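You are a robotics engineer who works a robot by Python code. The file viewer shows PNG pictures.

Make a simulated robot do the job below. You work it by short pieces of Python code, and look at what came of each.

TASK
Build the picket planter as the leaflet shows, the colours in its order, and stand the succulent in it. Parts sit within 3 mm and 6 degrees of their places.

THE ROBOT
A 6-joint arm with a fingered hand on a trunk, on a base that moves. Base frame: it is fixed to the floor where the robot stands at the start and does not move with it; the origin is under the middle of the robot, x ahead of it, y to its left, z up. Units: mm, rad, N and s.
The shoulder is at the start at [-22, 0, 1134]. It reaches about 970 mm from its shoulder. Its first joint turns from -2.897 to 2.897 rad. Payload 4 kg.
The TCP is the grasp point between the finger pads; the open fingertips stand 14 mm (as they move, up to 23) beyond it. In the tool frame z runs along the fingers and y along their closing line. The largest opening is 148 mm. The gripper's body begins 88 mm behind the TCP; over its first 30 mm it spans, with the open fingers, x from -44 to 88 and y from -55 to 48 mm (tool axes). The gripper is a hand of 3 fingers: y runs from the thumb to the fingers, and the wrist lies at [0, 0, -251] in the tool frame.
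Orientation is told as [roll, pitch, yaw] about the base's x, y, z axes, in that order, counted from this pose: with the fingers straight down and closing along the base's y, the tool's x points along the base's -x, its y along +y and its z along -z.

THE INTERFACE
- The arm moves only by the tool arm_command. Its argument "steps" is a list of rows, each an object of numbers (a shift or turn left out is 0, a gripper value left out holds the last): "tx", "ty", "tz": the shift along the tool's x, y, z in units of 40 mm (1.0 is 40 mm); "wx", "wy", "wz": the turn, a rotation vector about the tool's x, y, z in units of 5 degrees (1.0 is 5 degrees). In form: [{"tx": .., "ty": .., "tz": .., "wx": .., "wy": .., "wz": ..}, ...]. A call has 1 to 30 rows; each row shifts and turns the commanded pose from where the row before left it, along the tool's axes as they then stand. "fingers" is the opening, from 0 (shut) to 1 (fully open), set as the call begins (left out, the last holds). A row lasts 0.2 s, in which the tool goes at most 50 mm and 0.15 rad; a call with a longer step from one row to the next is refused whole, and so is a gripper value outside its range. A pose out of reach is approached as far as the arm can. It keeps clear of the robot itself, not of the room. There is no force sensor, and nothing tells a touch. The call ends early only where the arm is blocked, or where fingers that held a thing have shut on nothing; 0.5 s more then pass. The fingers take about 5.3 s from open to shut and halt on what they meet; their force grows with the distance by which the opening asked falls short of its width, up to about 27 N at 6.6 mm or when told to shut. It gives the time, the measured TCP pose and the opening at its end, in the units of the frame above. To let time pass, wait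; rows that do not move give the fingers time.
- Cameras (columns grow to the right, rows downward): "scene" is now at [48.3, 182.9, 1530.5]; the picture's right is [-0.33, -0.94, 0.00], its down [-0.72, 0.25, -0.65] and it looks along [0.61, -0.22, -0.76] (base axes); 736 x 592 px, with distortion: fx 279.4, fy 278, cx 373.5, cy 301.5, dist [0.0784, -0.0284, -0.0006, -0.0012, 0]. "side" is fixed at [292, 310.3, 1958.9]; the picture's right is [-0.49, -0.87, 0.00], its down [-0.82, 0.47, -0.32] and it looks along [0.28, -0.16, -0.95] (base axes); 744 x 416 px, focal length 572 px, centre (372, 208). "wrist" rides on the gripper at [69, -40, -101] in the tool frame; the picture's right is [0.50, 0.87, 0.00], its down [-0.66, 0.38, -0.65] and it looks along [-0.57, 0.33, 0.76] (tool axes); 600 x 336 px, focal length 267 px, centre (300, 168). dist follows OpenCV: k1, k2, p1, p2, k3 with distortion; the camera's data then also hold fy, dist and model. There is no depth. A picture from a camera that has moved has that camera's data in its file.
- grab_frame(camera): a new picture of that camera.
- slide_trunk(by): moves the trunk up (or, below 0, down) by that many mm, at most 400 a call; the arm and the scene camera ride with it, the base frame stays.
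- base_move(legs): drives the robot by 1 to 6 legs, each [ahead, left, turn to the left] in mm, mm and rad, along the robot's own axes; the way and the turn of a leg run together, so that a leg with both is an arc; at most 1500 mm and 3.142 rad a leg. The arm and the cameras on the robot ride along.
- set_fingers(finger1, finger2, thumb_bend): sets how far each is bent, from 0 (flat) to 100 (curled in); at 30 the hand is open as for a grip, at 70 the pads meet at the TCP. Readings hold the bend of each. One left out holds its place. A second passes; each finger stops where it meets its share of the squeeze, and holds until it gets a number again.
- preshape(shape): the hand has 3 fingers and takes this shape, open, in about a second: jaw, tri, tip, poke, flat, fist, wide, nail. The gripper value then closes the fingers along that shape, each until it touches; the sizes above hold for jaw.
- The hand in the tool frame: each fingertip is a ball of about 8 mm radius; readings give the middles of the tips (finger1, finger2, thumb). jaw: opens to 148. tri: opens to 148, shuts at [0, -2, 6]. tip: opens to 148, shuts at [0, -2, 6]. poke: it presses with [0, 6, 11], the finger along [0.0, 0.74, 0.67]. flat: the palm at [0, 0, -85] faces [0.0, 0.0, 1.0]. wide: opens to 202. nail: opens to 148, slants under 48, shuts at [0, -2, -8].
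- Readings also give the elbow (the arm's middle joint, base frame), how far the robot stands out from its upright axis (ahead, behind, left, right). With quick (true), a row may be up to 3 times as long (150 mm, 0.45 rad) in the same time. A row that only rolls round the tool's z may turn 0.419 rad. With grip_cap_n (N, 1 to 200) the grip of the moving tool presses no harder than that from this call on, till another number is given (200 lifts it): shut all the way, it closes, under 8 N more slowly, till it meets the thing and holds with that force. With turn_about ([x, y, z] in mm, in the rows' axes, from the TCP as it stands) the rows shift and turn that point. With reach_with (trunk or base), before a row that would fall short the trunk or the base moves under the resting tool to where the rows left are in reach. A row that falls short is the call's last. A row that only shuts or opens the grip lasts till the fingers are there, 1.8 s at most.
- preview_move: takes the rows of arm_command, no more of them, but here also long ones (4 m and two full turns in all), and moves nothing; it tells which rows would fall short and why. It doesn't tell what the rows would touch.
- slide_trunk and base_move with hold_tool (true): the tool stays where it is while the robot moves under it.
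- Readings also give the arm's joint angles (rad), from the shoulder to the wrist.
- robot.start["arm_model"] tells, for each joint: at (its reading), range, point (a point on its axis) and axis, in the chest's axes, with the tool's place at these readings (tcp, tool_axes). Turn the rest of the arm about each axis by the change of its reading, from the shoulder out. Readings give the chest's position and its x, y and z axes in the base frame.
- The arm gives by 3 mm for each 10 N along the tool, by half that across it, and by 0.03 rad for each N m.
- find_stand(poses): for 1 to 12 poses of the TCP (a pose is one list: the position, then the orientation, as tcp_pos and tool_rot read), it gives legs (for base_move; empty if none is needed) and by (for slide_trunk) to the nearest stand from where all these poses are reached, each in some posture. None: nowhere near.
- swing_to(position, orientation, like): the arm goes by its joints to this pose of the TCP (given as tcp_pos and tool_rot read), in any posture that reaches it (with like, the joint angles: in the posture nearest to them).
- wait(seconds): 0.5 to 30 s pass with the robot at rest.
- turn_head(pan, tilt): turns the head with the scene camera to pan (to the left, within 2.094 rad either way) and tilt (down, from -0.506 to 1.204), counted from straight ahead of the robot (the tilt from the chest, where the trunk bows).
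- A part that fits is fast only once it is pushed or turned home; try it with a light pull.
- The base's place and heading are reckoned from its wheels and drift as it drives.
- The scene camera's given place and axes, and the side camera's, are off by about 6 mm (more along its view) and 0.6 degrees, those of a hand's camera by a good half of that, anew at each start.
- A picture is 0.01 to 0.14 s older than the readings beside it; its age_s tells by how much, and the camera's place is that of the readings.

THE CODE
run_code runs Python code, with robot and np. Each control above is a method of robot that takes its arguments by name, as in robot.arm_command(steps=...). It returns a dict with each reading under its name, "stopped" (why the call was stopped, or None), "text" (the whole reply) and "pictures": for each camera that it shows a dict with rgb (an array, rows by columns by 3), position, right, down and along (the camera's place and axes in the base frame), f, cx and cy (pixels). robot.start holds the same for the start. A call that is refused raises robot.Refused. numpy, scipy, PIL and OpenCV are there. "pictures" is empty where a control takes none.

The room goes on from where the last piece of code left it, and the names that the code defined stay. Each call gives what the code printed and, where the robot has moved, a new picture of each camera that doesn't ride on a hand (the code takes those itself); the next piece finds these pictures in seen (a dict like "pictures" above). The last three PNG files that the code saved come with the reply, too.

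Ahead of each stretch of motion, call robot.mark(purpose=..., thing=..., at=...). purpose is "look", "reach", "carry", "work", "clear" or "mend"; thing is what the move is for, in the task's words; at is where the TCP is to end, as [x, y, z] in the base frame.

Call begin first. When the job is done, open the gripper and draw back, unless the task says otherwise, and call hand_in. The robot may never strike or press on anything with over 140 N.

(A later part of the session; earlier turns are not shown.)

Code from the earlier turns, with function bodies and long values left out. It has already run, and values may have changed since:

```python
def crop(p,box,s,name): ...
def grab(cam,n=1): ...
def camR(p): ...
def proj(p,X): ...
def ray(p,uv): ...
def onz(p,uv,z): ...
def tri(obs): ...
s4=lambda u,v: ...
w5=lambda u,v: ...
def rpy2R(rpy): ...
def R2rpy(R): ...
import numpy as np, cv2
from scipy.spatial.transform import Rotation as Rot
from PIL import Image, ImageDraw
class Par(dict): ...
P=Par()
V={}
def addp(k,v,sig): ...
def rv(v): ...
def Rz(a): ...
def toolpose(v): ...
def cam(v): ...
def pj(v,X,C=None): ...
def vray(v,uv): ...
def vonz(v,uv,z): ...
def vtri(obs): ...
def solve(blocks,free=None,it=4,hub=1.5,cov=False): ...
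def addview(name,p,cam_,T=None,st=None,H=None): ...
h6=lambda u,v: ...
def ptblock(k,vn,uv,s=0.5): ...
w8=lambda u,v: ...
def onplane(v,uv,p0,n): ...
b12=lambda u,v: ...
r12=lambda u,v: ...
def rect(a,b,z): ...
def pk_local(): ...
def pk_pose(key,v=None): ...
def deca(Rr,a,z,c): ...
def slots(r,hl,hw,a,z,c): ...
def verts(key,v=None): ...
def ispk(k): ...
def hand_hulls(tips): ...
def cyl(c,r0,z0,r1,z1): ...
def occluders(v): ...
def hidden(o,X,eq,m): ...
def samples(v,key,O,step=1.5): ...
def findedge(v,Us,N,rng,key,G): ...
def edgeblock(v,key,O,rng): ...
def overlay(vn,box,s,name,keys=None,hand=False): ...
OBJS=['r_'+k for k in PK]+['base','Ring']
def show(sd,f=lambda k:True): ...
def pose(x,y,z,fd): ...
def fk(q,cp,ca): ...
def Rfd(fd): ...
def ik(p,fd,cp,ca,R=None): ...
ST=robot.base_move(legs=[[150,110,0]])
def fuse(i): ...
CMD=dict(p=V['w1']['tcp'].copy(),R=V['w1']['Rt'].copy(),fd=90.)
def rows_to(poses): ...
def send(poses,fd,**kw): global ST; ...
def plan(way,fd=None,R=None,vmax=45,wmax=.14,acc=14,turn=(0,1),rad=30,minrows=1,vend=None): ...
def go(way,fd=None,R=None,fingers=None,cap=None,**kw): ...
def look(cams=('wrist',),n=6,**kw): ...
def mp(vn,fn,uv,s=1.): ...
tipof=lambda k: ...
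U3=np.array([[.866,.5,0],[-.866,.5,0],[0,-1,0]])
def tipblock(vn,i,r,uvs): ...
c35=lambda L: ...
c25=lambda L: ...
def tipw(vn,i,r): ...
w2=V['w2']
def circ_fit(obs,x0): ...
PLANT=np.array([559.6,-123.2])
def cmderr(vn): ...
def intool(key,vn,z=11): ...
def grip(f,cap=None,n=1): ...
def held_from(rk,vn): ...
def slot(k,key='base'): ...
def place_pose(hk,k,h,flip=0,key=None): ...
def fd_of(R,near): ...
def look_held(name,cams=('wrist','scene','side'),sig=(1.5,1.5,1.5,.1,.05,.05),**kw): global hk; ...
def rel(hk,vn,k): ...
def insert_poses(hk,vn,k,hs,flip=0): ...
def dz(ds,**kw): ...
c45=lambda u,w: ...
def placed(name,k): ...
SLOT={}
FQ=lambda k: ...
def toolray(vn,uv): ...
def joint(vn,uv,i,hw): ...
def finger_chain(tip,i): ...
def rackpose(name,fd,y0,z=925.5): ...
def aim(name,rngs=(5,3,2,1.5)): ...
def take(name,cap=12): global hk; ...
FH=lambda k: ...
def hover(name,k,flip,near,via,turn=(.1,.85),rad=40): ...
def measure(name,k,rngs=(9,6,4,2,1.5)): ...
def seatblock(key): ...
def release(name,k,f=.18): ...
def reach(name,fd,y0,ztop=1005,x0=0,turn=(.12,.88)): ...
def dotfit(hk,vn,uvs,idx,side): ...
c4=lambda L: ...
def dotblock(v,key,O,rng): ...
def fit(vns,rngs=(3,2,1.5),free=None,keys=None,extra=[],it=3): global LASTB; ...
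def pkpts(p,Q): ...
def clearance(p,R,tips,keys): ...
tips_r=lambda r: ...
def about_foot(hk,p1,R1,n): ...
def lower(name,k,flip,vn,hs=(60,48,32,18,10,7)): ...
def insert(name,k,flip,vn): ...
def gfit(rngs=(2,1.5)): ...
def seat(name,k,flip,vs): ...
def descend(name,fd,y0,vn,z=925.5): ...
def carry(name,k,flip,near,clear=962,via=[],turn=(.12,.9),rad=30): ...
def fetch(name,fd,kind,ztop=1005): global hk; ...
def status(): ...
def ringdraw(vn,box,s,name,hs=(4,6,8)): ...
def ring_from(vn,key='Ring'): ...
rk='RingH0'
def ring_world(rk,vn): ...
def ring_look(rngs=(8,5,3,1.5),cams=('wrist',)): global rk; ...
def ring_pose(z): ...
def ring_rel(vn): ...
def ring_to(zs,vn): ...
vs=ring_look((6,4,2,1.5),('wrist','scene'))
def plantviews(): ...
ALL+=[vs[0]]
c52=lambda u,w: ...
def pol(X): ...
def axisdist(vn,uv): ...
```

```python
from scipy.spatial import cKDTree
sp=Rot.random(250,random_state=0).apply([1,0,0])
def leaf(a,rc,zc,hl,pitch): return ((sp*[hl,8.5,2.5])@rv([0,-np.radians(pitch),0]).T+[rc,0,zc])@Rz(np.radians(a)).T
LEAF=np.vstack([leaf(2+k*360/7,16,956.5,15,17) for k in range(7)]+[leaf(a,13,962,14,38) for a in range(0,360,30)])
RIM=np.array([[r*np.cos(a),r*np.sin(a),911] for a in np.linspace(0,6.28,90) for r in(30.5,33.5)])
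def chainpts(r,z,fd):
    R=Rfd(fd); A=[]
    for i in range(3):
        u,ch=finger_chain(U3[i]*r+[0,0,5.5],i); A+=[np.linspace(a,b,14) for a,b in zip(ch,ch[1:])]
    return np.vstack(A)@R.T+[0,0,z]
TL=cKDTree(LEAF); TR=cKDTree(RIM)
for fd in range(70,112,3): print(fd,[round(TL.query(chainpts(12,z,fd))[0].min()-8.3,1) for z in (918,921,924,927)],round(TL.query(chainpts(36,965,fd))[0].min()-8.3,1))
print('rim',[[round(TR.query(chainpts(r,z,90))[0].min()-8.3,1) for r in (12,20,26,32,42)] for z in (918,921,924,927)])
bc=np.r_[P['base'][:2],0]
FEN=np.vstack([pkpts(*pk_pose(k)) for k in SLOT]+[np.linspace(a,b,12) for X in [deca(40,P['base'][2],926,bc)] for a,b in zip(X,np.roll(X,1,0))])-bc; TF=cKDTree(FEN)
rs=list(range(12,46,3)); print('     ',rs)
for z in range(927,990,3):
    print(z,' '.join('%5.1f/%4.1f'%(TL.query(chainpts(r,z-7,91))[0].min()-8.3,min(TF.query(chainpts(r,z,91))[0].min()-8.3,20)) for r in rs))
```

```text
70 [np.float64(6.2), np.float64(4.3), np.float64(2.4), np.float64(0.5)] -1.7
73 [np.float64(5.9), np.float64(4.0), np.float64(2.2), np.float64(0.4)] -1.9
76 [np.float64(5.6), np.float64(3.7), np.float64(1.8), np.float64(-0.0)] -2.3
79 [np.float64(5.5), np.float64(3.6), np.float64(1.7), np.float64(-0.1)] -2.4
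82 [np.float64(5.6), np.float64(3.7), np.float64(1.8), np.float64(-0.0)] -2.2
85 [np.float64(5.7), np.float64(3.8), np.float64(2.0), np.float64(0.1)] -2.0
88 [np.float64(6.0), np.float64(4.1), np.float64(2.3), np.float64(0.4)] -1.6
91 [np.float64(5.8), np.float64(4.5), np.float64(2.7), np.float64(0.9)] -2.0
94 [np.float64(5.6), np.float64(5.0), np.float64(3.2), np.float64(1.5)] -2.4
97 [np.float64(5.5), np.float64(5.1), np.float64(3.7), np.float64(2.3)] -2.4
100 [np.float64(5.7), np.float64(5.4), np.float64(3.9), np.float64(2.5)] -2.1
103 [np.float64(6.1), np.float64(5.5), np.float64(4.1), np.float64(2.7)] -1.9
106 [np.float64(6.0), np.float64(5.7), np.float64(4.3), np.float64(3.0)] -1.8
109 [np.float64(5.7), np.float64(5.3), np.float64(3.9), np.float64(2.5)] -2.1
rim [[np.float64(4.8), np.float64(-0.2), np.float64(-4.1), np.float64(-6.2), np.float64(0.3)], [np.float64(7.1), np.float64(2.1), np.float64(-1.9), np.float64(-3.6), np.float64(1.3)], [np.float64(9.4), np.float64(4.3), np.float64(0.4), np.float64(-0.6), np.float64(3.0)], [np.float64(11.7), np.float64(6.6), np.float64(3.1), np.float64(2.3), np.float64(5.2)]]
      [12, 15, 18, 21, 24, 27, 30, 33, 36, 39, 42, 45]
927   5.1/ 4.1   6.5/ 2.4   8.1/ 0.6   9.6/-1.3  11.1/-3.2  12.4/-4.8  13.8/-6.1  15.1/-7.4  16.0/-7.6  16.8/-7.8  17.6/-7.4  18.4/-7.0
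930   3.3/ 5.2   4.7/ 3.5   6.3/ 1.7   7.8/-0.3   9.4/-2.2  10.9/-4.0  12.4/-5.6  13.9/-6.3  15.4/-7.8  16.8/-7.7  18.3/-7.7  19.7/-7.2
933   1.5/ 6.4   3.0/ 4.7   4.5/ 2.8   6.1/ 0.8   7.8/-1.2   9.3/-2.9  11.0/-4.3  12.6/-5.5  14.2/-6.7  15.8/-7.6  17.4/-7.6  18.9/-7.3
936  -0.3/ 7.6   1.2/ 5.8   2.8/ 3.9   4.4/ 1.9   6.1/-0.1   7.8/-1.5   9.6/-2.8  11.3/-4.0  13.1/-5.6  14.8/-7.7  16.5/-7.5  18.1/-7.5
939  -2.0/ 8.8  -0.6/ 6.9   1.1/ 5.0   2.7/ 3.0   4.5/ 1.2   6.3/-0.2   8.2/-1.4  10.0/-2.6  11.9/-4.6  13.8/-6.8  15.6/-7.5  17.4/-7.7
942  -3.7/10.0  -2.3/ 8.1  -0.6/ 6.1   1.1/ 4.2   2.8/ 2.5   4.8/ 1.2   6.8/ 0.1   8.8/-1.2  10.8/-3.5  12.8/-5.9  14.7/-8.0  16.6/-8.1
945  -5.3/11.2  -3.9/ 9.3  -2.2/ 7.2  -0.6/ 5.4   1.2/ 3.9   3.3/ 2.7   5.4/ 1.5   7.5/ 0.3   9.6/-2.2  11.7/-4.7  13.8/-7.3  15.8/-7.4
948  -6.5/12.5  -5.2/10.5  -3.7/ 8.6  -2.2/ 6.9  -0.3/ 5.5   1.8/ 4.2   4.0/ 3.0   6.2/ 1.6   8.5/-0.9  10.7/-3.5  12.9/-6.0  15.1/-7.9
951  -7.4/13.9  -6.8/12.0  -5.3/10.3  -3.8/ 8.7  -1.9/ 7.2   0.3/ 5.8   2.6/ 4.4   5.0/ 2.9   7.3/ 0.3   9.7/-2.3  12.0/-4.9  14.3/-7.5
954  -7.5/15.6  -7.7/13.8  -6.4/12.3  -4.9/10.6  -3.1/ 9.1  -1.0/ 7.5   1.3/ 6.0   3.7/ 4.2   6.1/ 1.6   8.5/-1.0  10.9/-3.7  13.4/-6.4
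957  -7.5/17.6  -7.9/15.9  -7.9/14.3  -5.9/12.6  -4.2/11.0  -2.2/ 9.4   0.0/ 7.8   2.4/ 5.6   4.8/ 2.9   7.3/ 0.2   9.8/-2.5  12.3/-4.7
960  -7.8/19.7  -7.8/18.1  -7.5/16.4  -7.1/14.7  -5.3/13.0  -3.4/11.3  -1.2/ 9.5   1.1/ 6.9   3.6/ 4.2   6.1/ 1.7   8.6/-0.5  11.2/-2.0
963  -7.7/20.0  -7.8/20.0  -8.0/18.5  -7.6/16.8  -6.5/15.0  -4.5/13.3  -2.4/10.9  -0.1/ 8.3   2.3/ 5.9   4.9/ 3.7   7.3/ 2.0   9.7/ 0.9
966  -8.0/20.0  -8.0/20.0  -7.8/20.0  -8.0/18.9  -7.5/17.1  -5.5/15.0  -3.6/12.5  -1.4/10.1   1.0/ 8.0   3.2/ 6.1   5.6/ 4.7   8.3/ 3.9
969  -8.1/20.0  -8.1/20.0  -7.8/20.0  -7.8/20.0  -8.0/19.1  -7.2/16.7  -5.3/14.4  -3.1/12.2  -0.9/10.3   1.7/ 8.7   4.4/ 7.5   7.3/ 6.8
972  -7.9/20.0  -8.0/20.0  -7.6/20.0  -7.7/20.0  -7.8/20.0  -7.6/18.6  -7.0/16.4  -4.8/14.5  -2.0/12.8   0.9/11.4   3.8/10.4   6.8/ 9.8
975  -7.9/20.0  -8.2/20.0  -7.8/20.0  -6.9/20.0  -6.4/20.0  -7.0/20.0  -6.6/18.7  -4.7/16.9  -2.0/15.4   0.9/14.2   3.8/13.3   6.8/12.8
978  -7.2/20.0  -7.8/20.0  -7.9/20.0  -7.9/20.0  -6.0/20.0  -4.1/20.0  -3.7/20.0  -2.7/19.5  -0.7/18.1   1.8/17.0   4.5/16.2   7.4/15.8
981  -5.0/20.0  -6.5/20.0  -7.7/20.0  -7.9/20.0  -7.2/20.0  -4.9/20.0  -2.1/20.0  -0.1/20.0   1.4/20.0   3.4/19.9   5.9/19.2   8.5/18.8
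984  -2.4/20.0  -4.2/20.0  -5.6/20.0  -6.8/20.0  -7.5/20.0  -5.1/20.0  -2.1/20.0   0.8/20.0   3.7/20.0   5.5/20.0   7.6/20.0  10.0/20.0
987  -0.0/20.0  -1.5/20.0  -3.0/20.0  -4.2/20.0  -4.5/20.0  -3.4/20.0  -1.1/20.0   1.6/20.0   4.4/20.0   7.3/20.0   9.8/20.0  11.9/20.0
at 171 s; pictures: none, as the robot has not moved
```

```python
robot.mark(purpose='clear',thing='top ring',at=[*CMD['p'][:2],1010.])
grip(.92)
addp('RingF',[*P['base'][:2],926,P['base'][2],0,0],[3,3,3,.1,.05,.05]); OBJS.append('RingF')
vs=look(('wrist','scene')); sd,m=fit(vs,(5,3,2,1.5),free=lambda k:k[:2] in('T_','H_') or k=='RingF'); print(m,P['RingF'].round(3).tolist(),P['base'].round(3).tolist())
pc=np.array([559.6,-123.])
robot.mark(purpose='reach',thing='succulent',at=[*pc,927.])
go([[*CMD['p'][:2],1022],[*pc,1022],[*pc,996]],fd=106,R=Rfd(106),fingers=.49,turn=(.15,.9),rad=30,acc=10,minrows=13)
vs=look(('wrist','scene','side')); print(ST['fingertips'])
def plantdraw(vn,c,Q,box,s,name):
    v=V[vn]; im=Image.fromarray(v['rgb']).crop(box); im=im.resize((int(im.width*s),int(im.height*s)),Image.BICUBIC); D=ImageDraw.Draw(im); a=np.linspace(0,2*np.pi,60)
    for r,z,col in ((33.5,82,'cyan'),(26,0,'yellow'),(5.8,70,'lime')):
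        for u in (pj(v,np.c_[r*np.cos(a),r*np.sin(a),0*a+z]@Q.T+c)-box[:2])*s: D.ellipse([u[0]-1,u[1]-1,u[0]+1,u[1]+1],fill=col)
    a=np.radians(2+np.arange(7)*360/7)
    for u in (pj(v,np.c_[30*np.cos(a),30*np.sin(a),0*a+132]@Q.T+c)-box[:2])*s: D.ellipse([u[0]-2,u[1]-2,u[0]+2,u[1]+2],fill='red')
    im.save(name)
plantdraw(vs[0],np.r_[pc,829],np.eye(3),(130,0,480,250),3.5,'a.png'); plantdraw(vs[1],np.r_[pc,829],np.eye(3),(320,240,520,360),6,'b.png')
```

```text
t 171.8 rows 1 cmd [650.59 172.41 927.53] err [-1.29 -0.11 -2.03] [-0.1  1.3 -3.2] gap 134.9 stop None
[34.0, 33.0, 34.0] [[64.7, 38.6, 6.1], [-65.5, 38.4, 5.6], [0.2, -76.1, 5.8]]
0.18677376373235482 [649.765, 170.606, 925.566, -0.295, -0.001, -0.002] [650.413, 170.579, -0.29]
t 175.0 rows 14 cmd [ 559.6 -123.   996. ] err [-1.8 -0.4 -0.6] [-1.4 -2.5 -2.3] gap 116.8 stop None
[[55.7, 31.5, 5.2], [-57.6, 31.9, 5.4], [-0.1, -66.9, 7.9]]
at 175 s; pictures: scene, side, a.png, b.png
```

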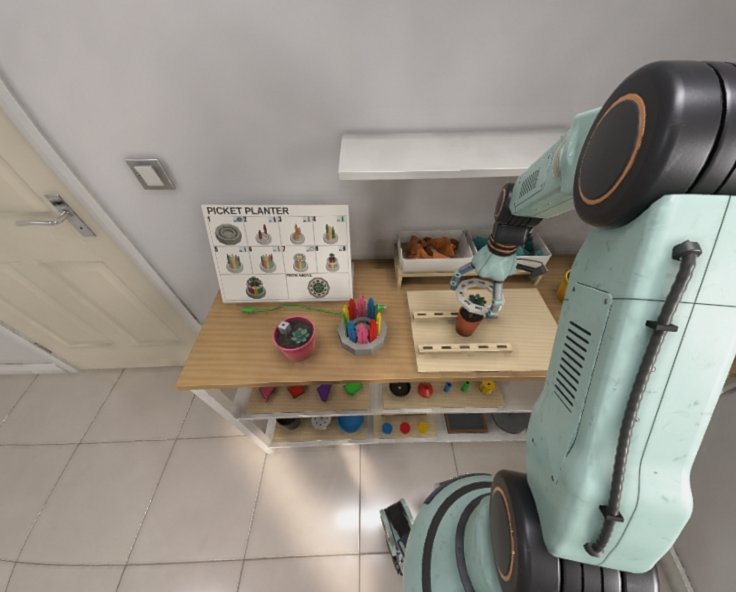

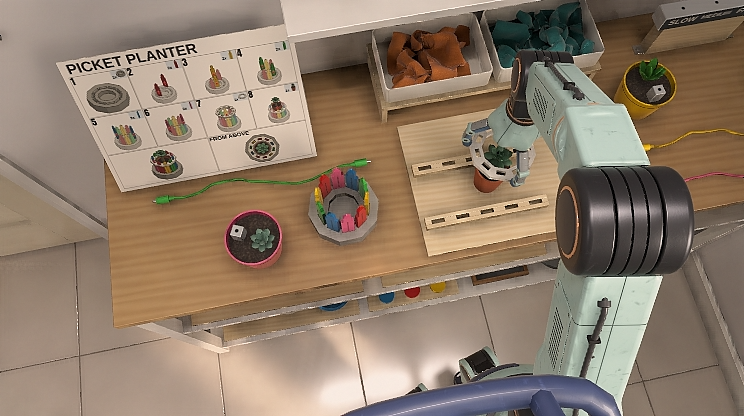

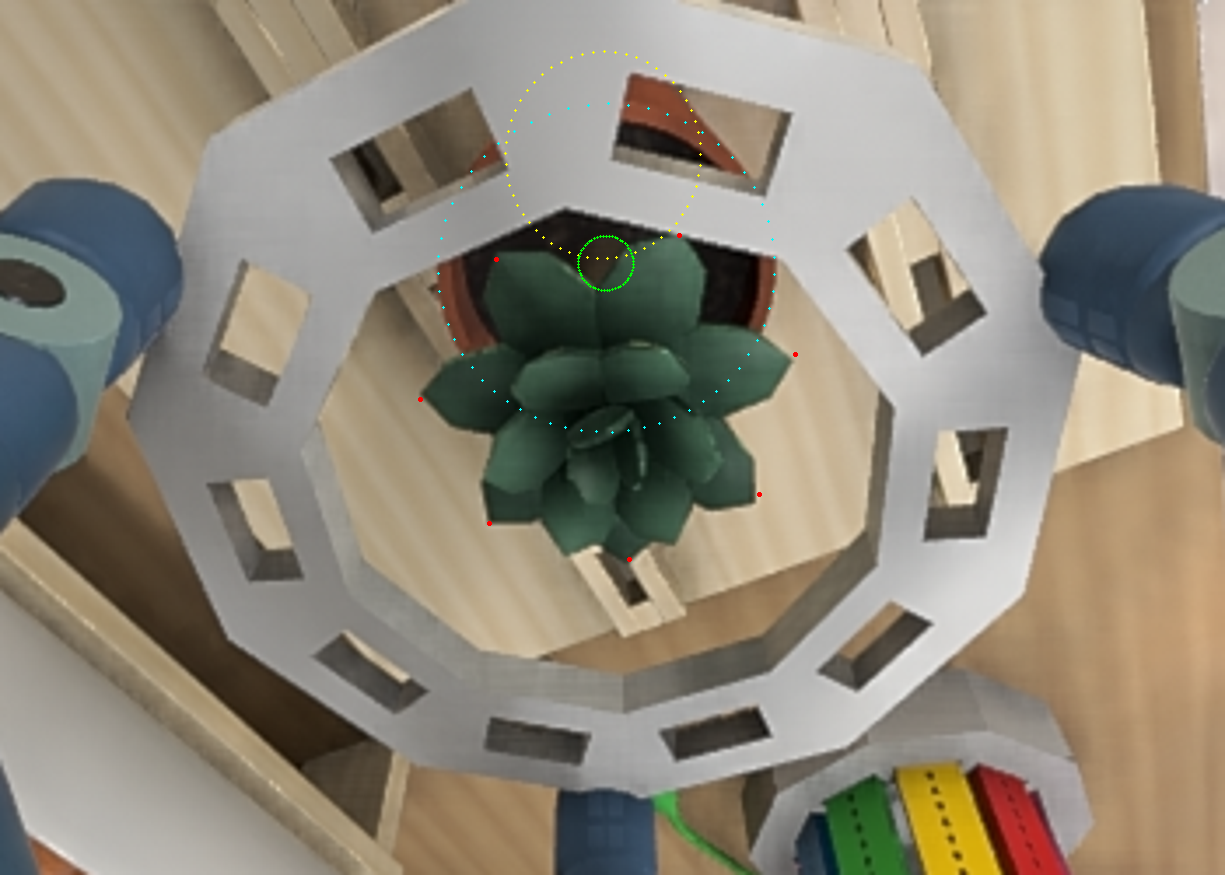

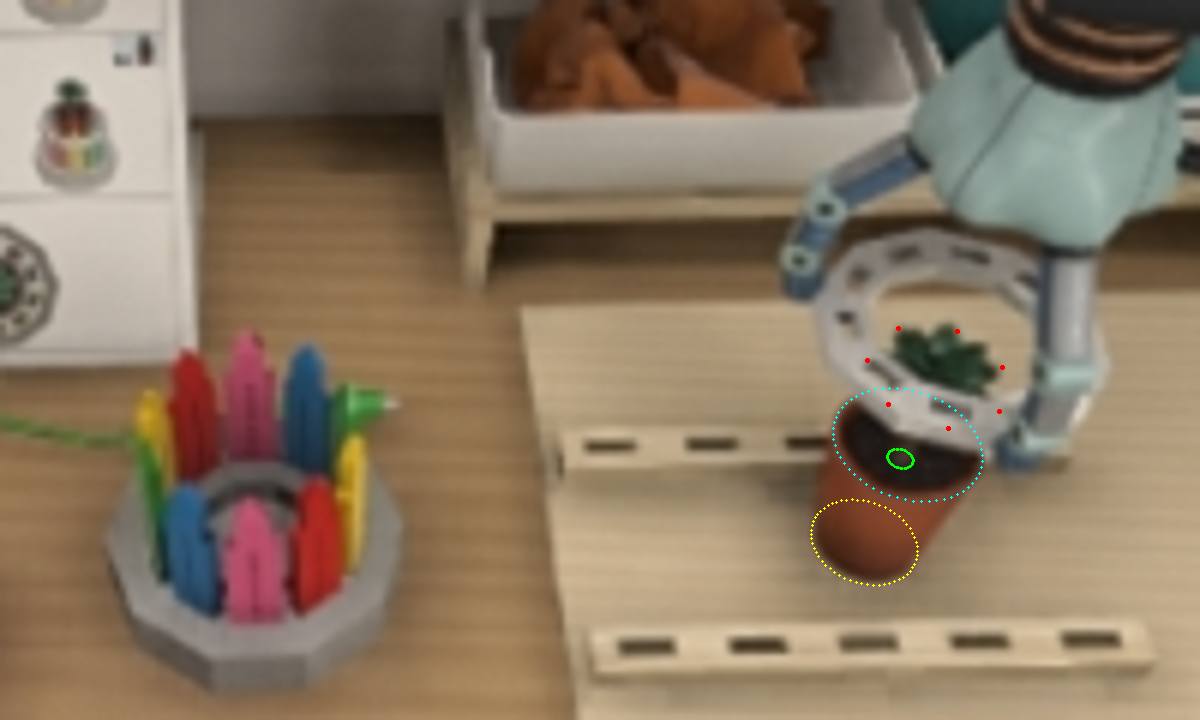

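```python
OBJS.remove('RingF')
for n in vs: V[n]['objs'].remove('RingF')
vs=ring_look((8,5,3,1.5),('wrist','scene','side')); print(ST['finger_gap'])
old={k:P[k].copy() for k in list(SLOT)+['base']}
sd,m=fit(vs,(2,1.5),free=lambda k:k=='base'); print('base',P['base']-old['base'],m); P['base'][:]=old['base']
a=V[vs[2]]['rgb'][160:250,300:390].astype(int); b=[V[n] for n in V if n[0]=='s'][-3]; print(b['name'],np.abs(a-b['rgb'][160:250,300:390]).max(2).mean())
Image.fromarray(np.hstack([b['rgb'][160:250,300:390],a.astype(np.uint8)])).resize((1260,630),Image.BICUBIC).save('c.png')
assert abs(P[rk][4])<.1 and abs(P[rk][5])<.1 and P[rk][2]<9
p,R,c,a=ring_pose(972)
robot.mark(purpose='mend',thing='top ring',at=[*p[:2],931.])
go([[*CMD['p'][:2],1012],[*p[:2],1005],p+[.3,0,1]],fd=fd_of(R,90),R=R,rad=30,acc=9,vmax=40)
vs=ring_look((5,3,2,1.5),('wrist','scene')); print(ring_rel(vs[0]),cmderr(vs[0]))
overlay(vs[0],(130,0,480,250),3.5,'a.png'); overlay(vs[1],(315,260,415,360),8,'b.png')
```

```text
ring 0.18 [-0.504, -2.735, 5.646, -0.319, 0.039, -0.005] T [0.6481, 0.4385, -0.0393, -0.0004, 0.0006, -0.0002]
116.8
base [-0.05 -0.08  0.  ] 0.13931984994920082
s70 3.7839506172839505
t 177.9 rows 13 cmd [650.21 173.45 978.54] err [-0.01 -0.15 -1.84] [ 3.6  0.5 -1.7] gap 117.0 stop None
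ring 0.177 [-0.316, -3.023, 5.971, -0.317, 0.038, 0.001] T [0.3424, -0.4617, 0.9931, -0.0007, 0.0001, -0.0009]
(array([  0.57,  -0.64, 972.23]), array([0.09, 0.36, 0.02])) (array([ 0.46, -0.35, -0.44]), array([ 0.,  0., -0.]))
at 178 s; pictures: scene, side, c.png, a.png, b.png
```

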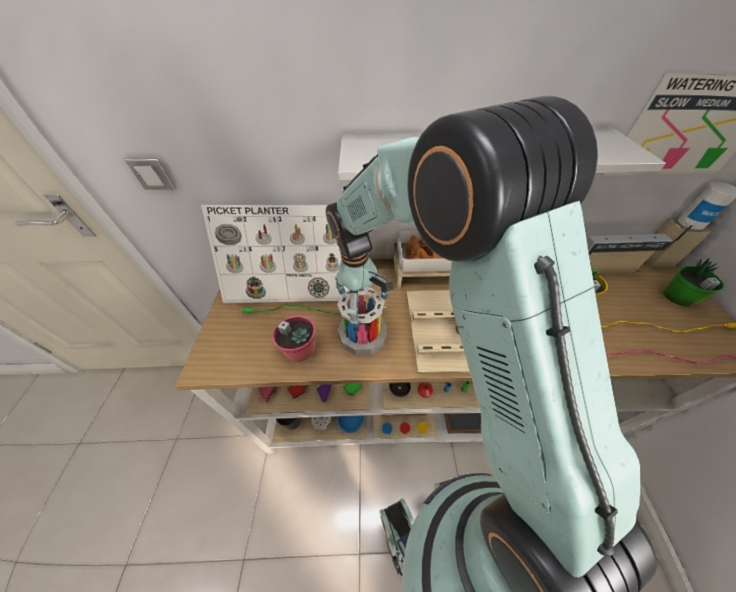

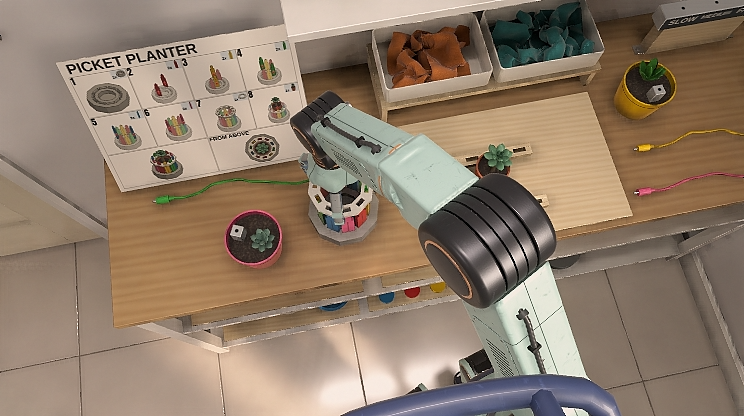

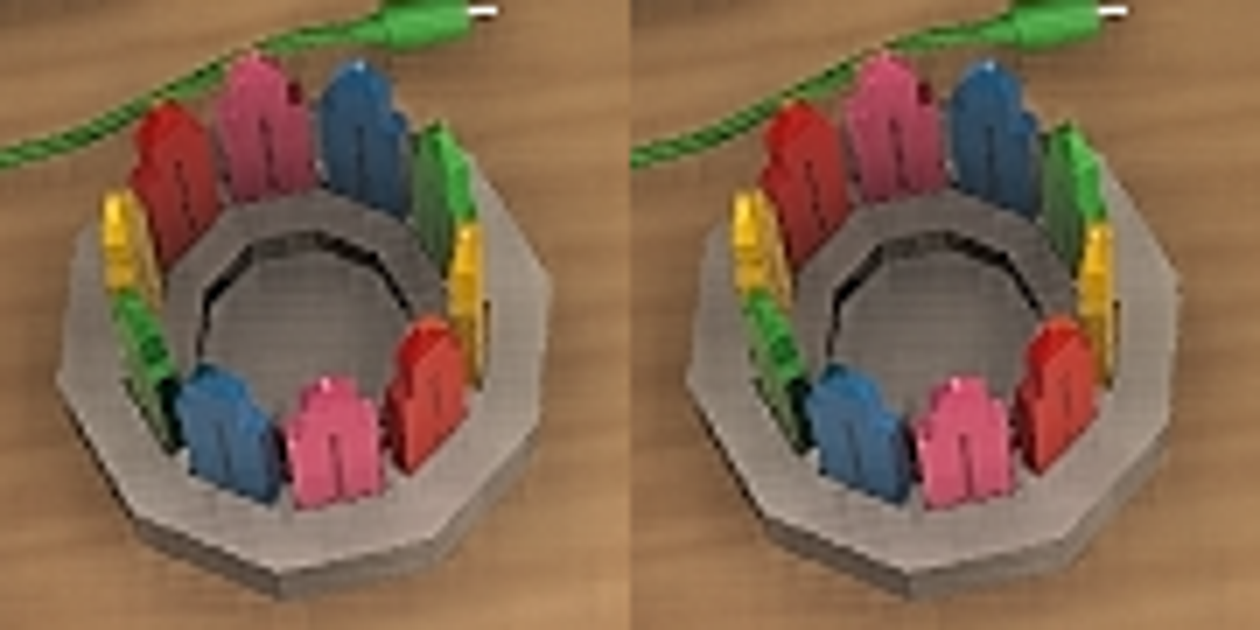

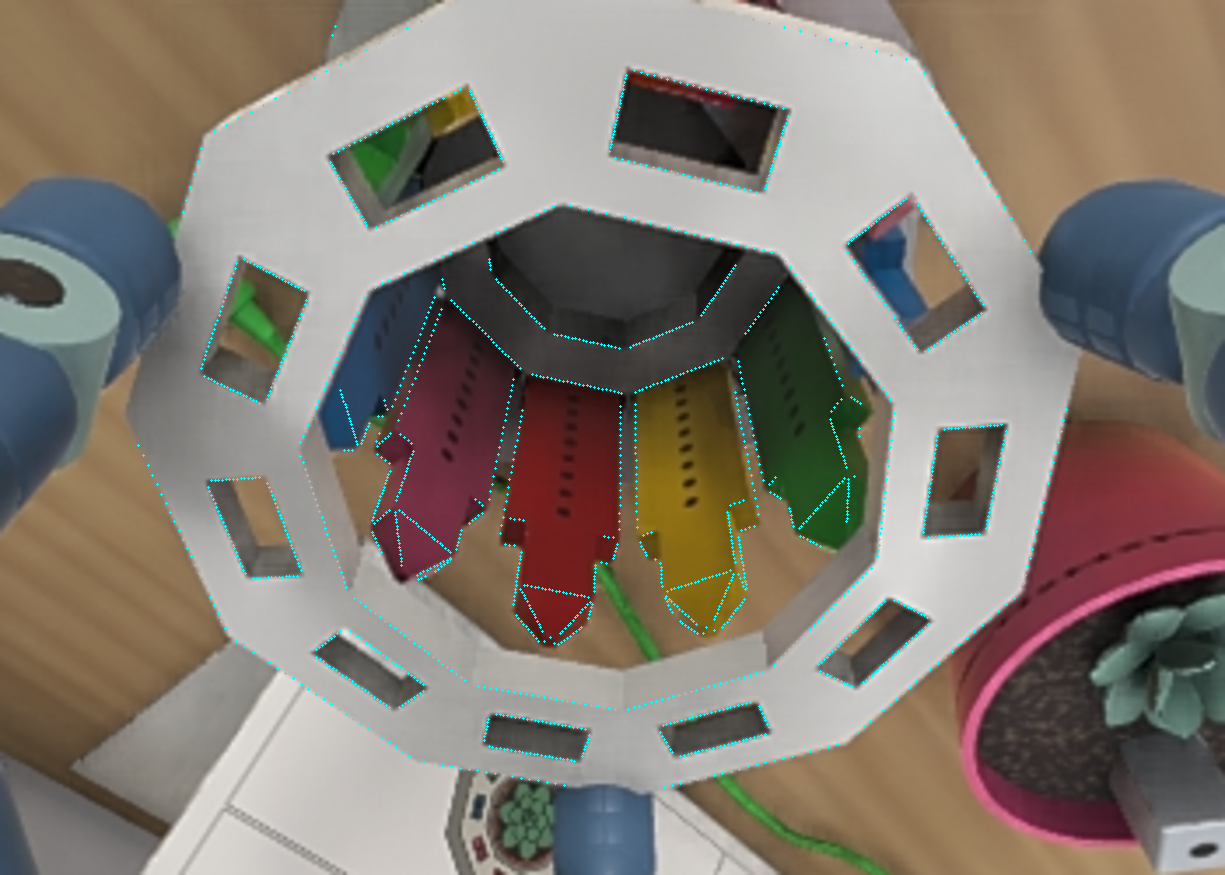

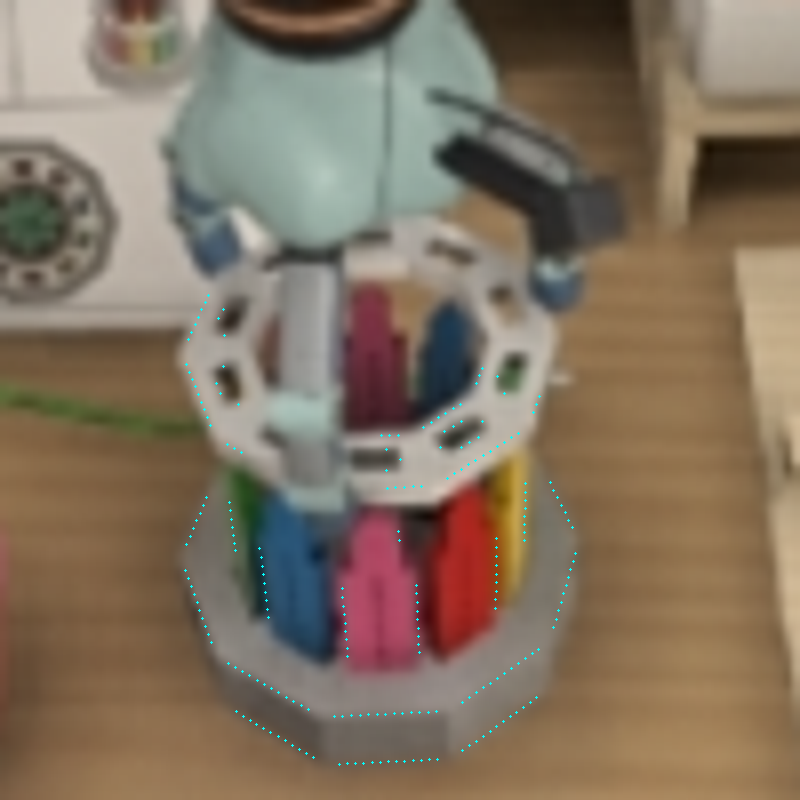

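```python
ring_to([966,958,952,948,944,939,934,930],vs[0])
vs=ring_look((6,4,2,1.5),('wrist','scene')); r_=ring_rel(vs[0]); print(r_,cmderr(vs[0]))
assert r_[0][2]<932.5
ring_to([926.5,923.5,921,920],vs[0])
vs=ring_look((6,4,2,1.5),('wrist','scene')); print(ring_rel(vs[0]),cmderr(vs[0]))
overlay(vs[0],(130,0,480,250),3.5,'a.png')
```

```text
t 180.0 rows 8 cmd [649.69 174.02 936.21] err [-1.29  0.28 -2.11] [ 0.5 -2.6  2.3] gap 117.0 stop None
ring 0.181 [-0.433, -2.938, 6.126, -0.315, 0.038, 0.003] T [0.4704, -0.3064, 0.3816, 0.0003, -0.001, -0.0009]
(array([  0.26,   0.54, 928.35]), array([-0.01, -0.05,  0.22])) (array([ 0.49,  0.18, -1.86]), array([ 0., -0.,  0.]))
t 181.0 rows 4 cmd [649.55 173.52 927.49] err [-0.45  0.98  2.31] [ 2.  -4.4  5.7] gap 116.7 stop None
ring 0.187 [-0.756, -3.549, 4.877, -0.321, 0.039, 0.007] T [-0.275, -0.0556, 0.309, -0.001, -0.0004, -0.0011]
(array([  0.37,  -0.44, 925.46]), array([ 0.05,  0.08, -0.15])) (array([0.41, 0.26, 2.7 ]), array([ 0., -0.,  0.]))
at 181 s; pictures: scene, side, a.png
```

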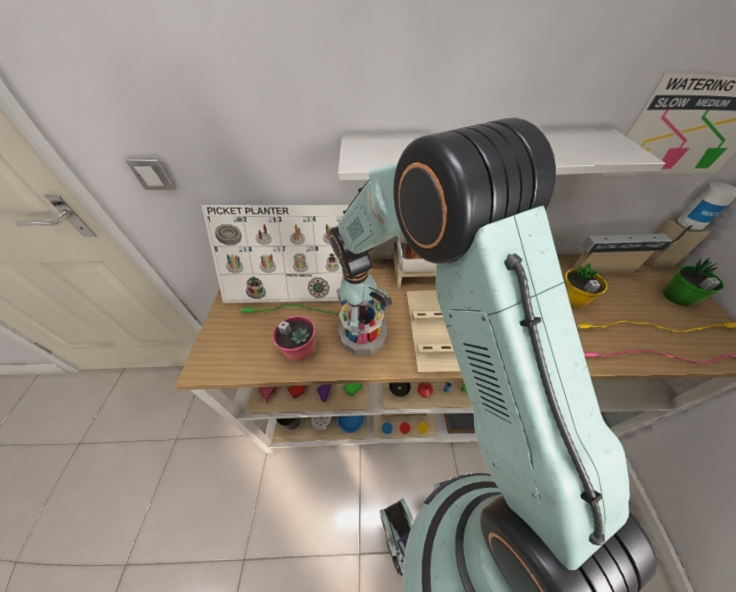

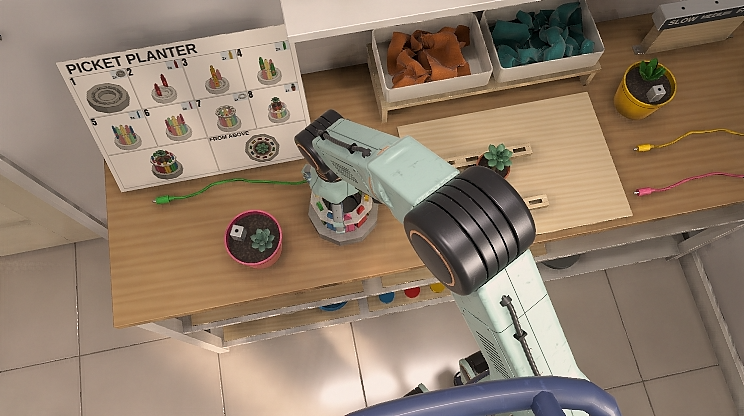

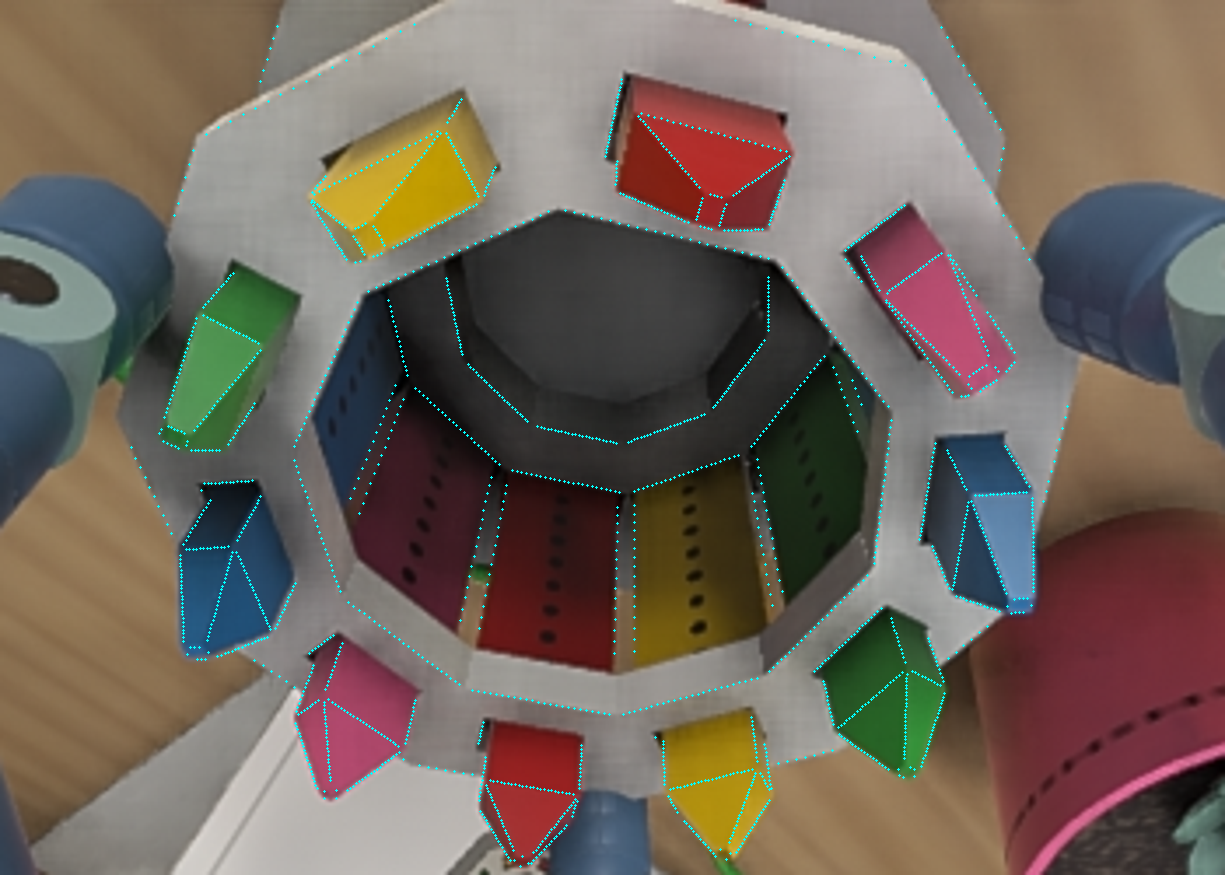

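```python
robot.mark(purpose='clear',thing='top ring',at=[*CMD['p'][:2],985.])
grip(.94); assert ST['finger_gap']>130
go([[*CMD['p'][:2],985]],acc=14)
OBJS.append('RingF')
vs=look(('wrist','scene')); sd,m=fit(vs,(5,3,2,1.5),free=lambda k:k[:2] in('T_','H_') or k=='RingF'); print(m,P['RingF'].round(3).tolist()); overlay(vs[0],(130,0,480,250),2.5,'c.png')
assert abs(P['RingF'][2]-925.6)<1.2
robot.mark(purpose='reach',thing='succulent',at=[*pc,928.])
q=pc+[.6,0]
go([[*(CMD['p'][:2]*.6+q*.4),1018],[*q,1018],[*q,929.5]],fd=106,R=Rfd(106),fingers=.5,turn=(0,.7),rad=25,acc=10)
vs=look(('wrist','scene','side')); print(ST['fingertips']); fit(vs[:2],(4,2,1.5),free=lambda k:k[:2] in('T_','H_')); print(cmderr(vs[0]))
plantdraw(vs[0],np.r_[pc,829],np.eye(3),(100,0,500,336),3,'a.png'); plantdraw(vs[1],np.r_[pc,829],np.eye(3),(320,240,520,360),6,'b.png')
```

```text
t 182.2 rows 1 cmd [649.55 173.52 927.49] err [-0.15  0.58 -1.39] [ 1.9 -2.4  5.7] gap 138.2 stop None
[33.0, 33.0, 33.0] [[66.8, 37.6, 6.1], [-67.4, 37.5, 5.8], [0.0, -78.3, 6.1]]
t 183.4 rows 4 cmd [649.55 173.52 985.  ] err [-1.55  1.38 -1.1 ] [-0.1 -1.4  1.7] gap 138.5 stop None
0.1716081978088695 [650.871, 170.143, 925.686, -0.299, -0.002, 0.002]
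t 186.5 rows 13 cmd [ 560.2 -123.   929.5] err [-1.3 -0.8 -0.3] [-3.  -4.   0.7] gap 73.5 stop None
[[39.3, 22.0, 5.8], [-39.2, 22.1, 5.9], [0.0, -45.2, 5.7]]
(array([-0.9 ,  0.25, -0.84]), array([-0., -0., -0.]))
at 186 s; pictures: scene, side, c.png, a.png, b.png
```

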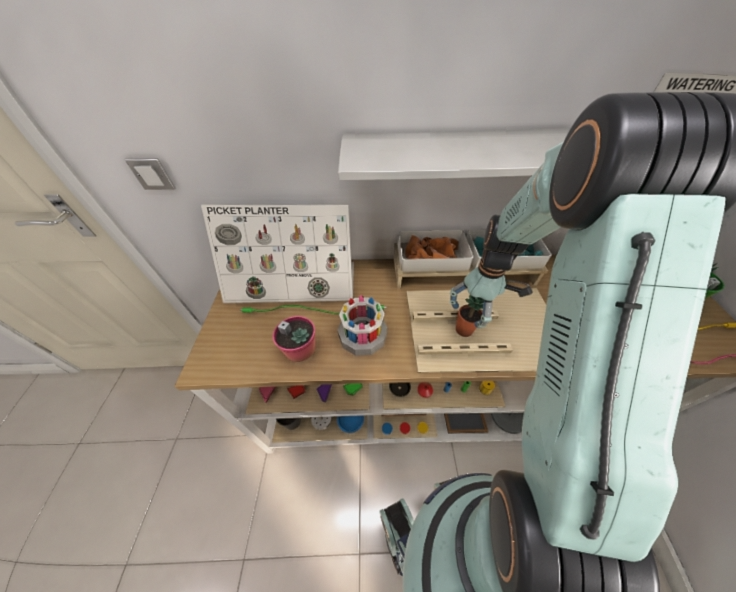

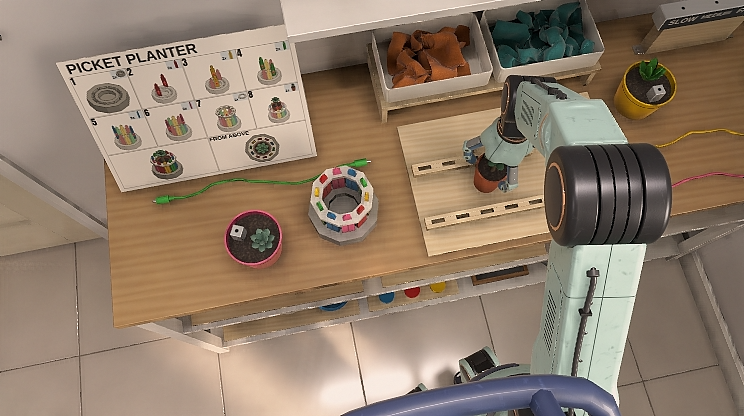

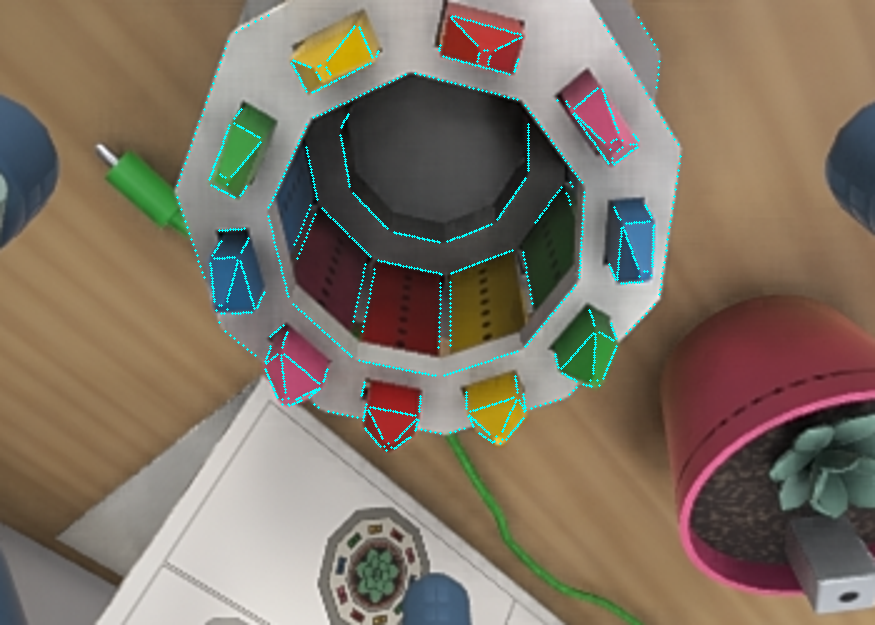

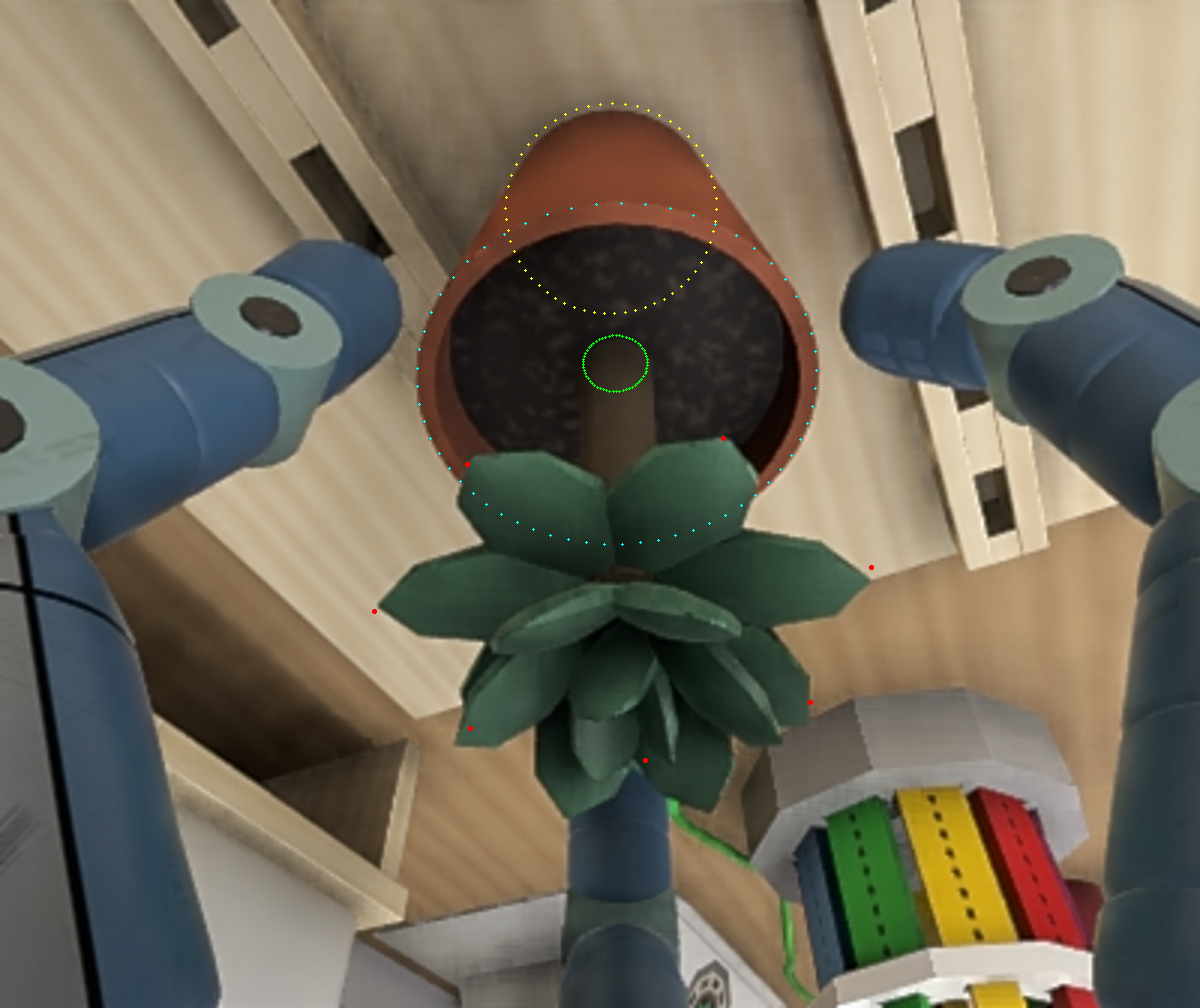

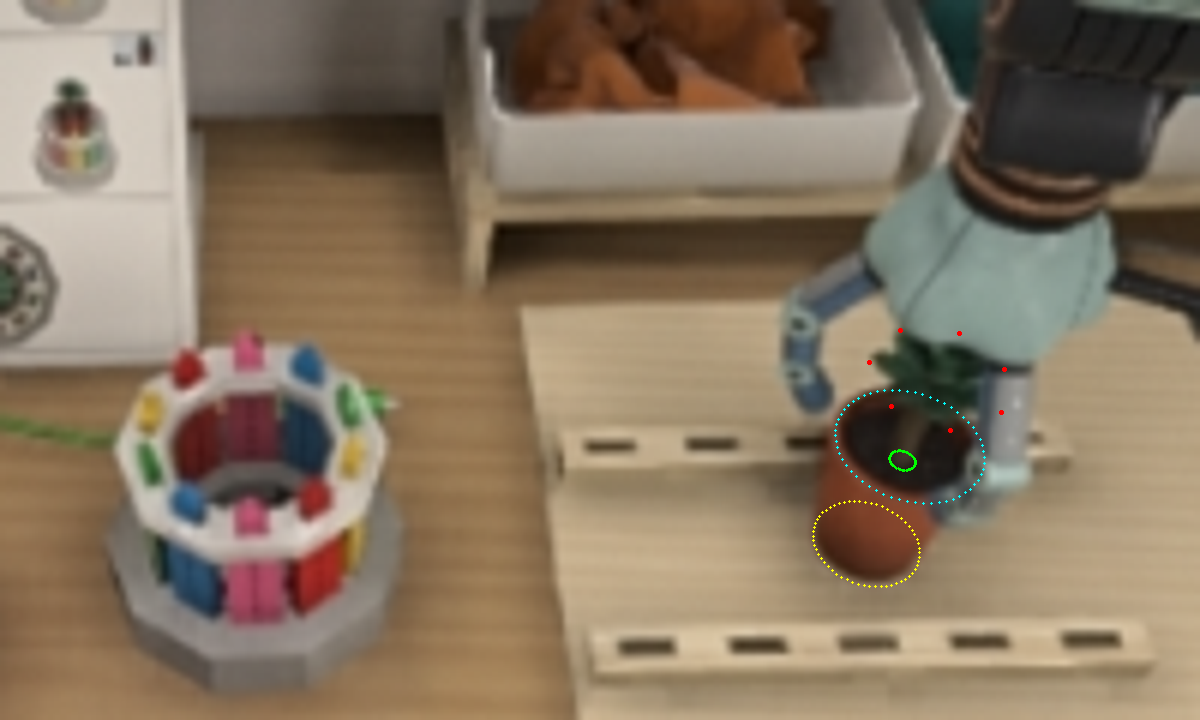

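```python
p0=CMD['p'].copy()
send([(p0+[.3,-.2,-min(2,.2*(i+1))],CMD['R']) for i in range(12)],CMD['fd'],fingers=0.,grip_cap_n=14); print(ST['bend'],ST['fingertips'])
vs=look(('wrist','scene')); fit(vs[:2],(4,2,1.5),free=lambda k:k[:2] in('T_','H_')); print(cmderr(vs[0])); VG=vs[0]
plantdraw(vs[0],np.r_[pc,829],np.eye(3),(100,0,500,336),3,'a.png'); plantdraw(vs[1],np.r_[pc,829],np.eye(3),(420,250,520,350),8,'b.png')
```

```text
t 191.5 rows 12 cmd [ 560.5 -123.2  927.5] err [-0.7  0.4  0. ] [-3.  -4.   0.7] gap 7.4 stop None
[69.0, 68.0, 68.0] [[10.3, 6.6, 6.0], [-9.2, 5.6, 5.9], [0.4, -10.8, 5.5]]
(array([-0.43,  0.9 ,  0.09]), array([-0., -0.,  0.]))
at 192 s; pictures: scene, side, a.png, b.png
```

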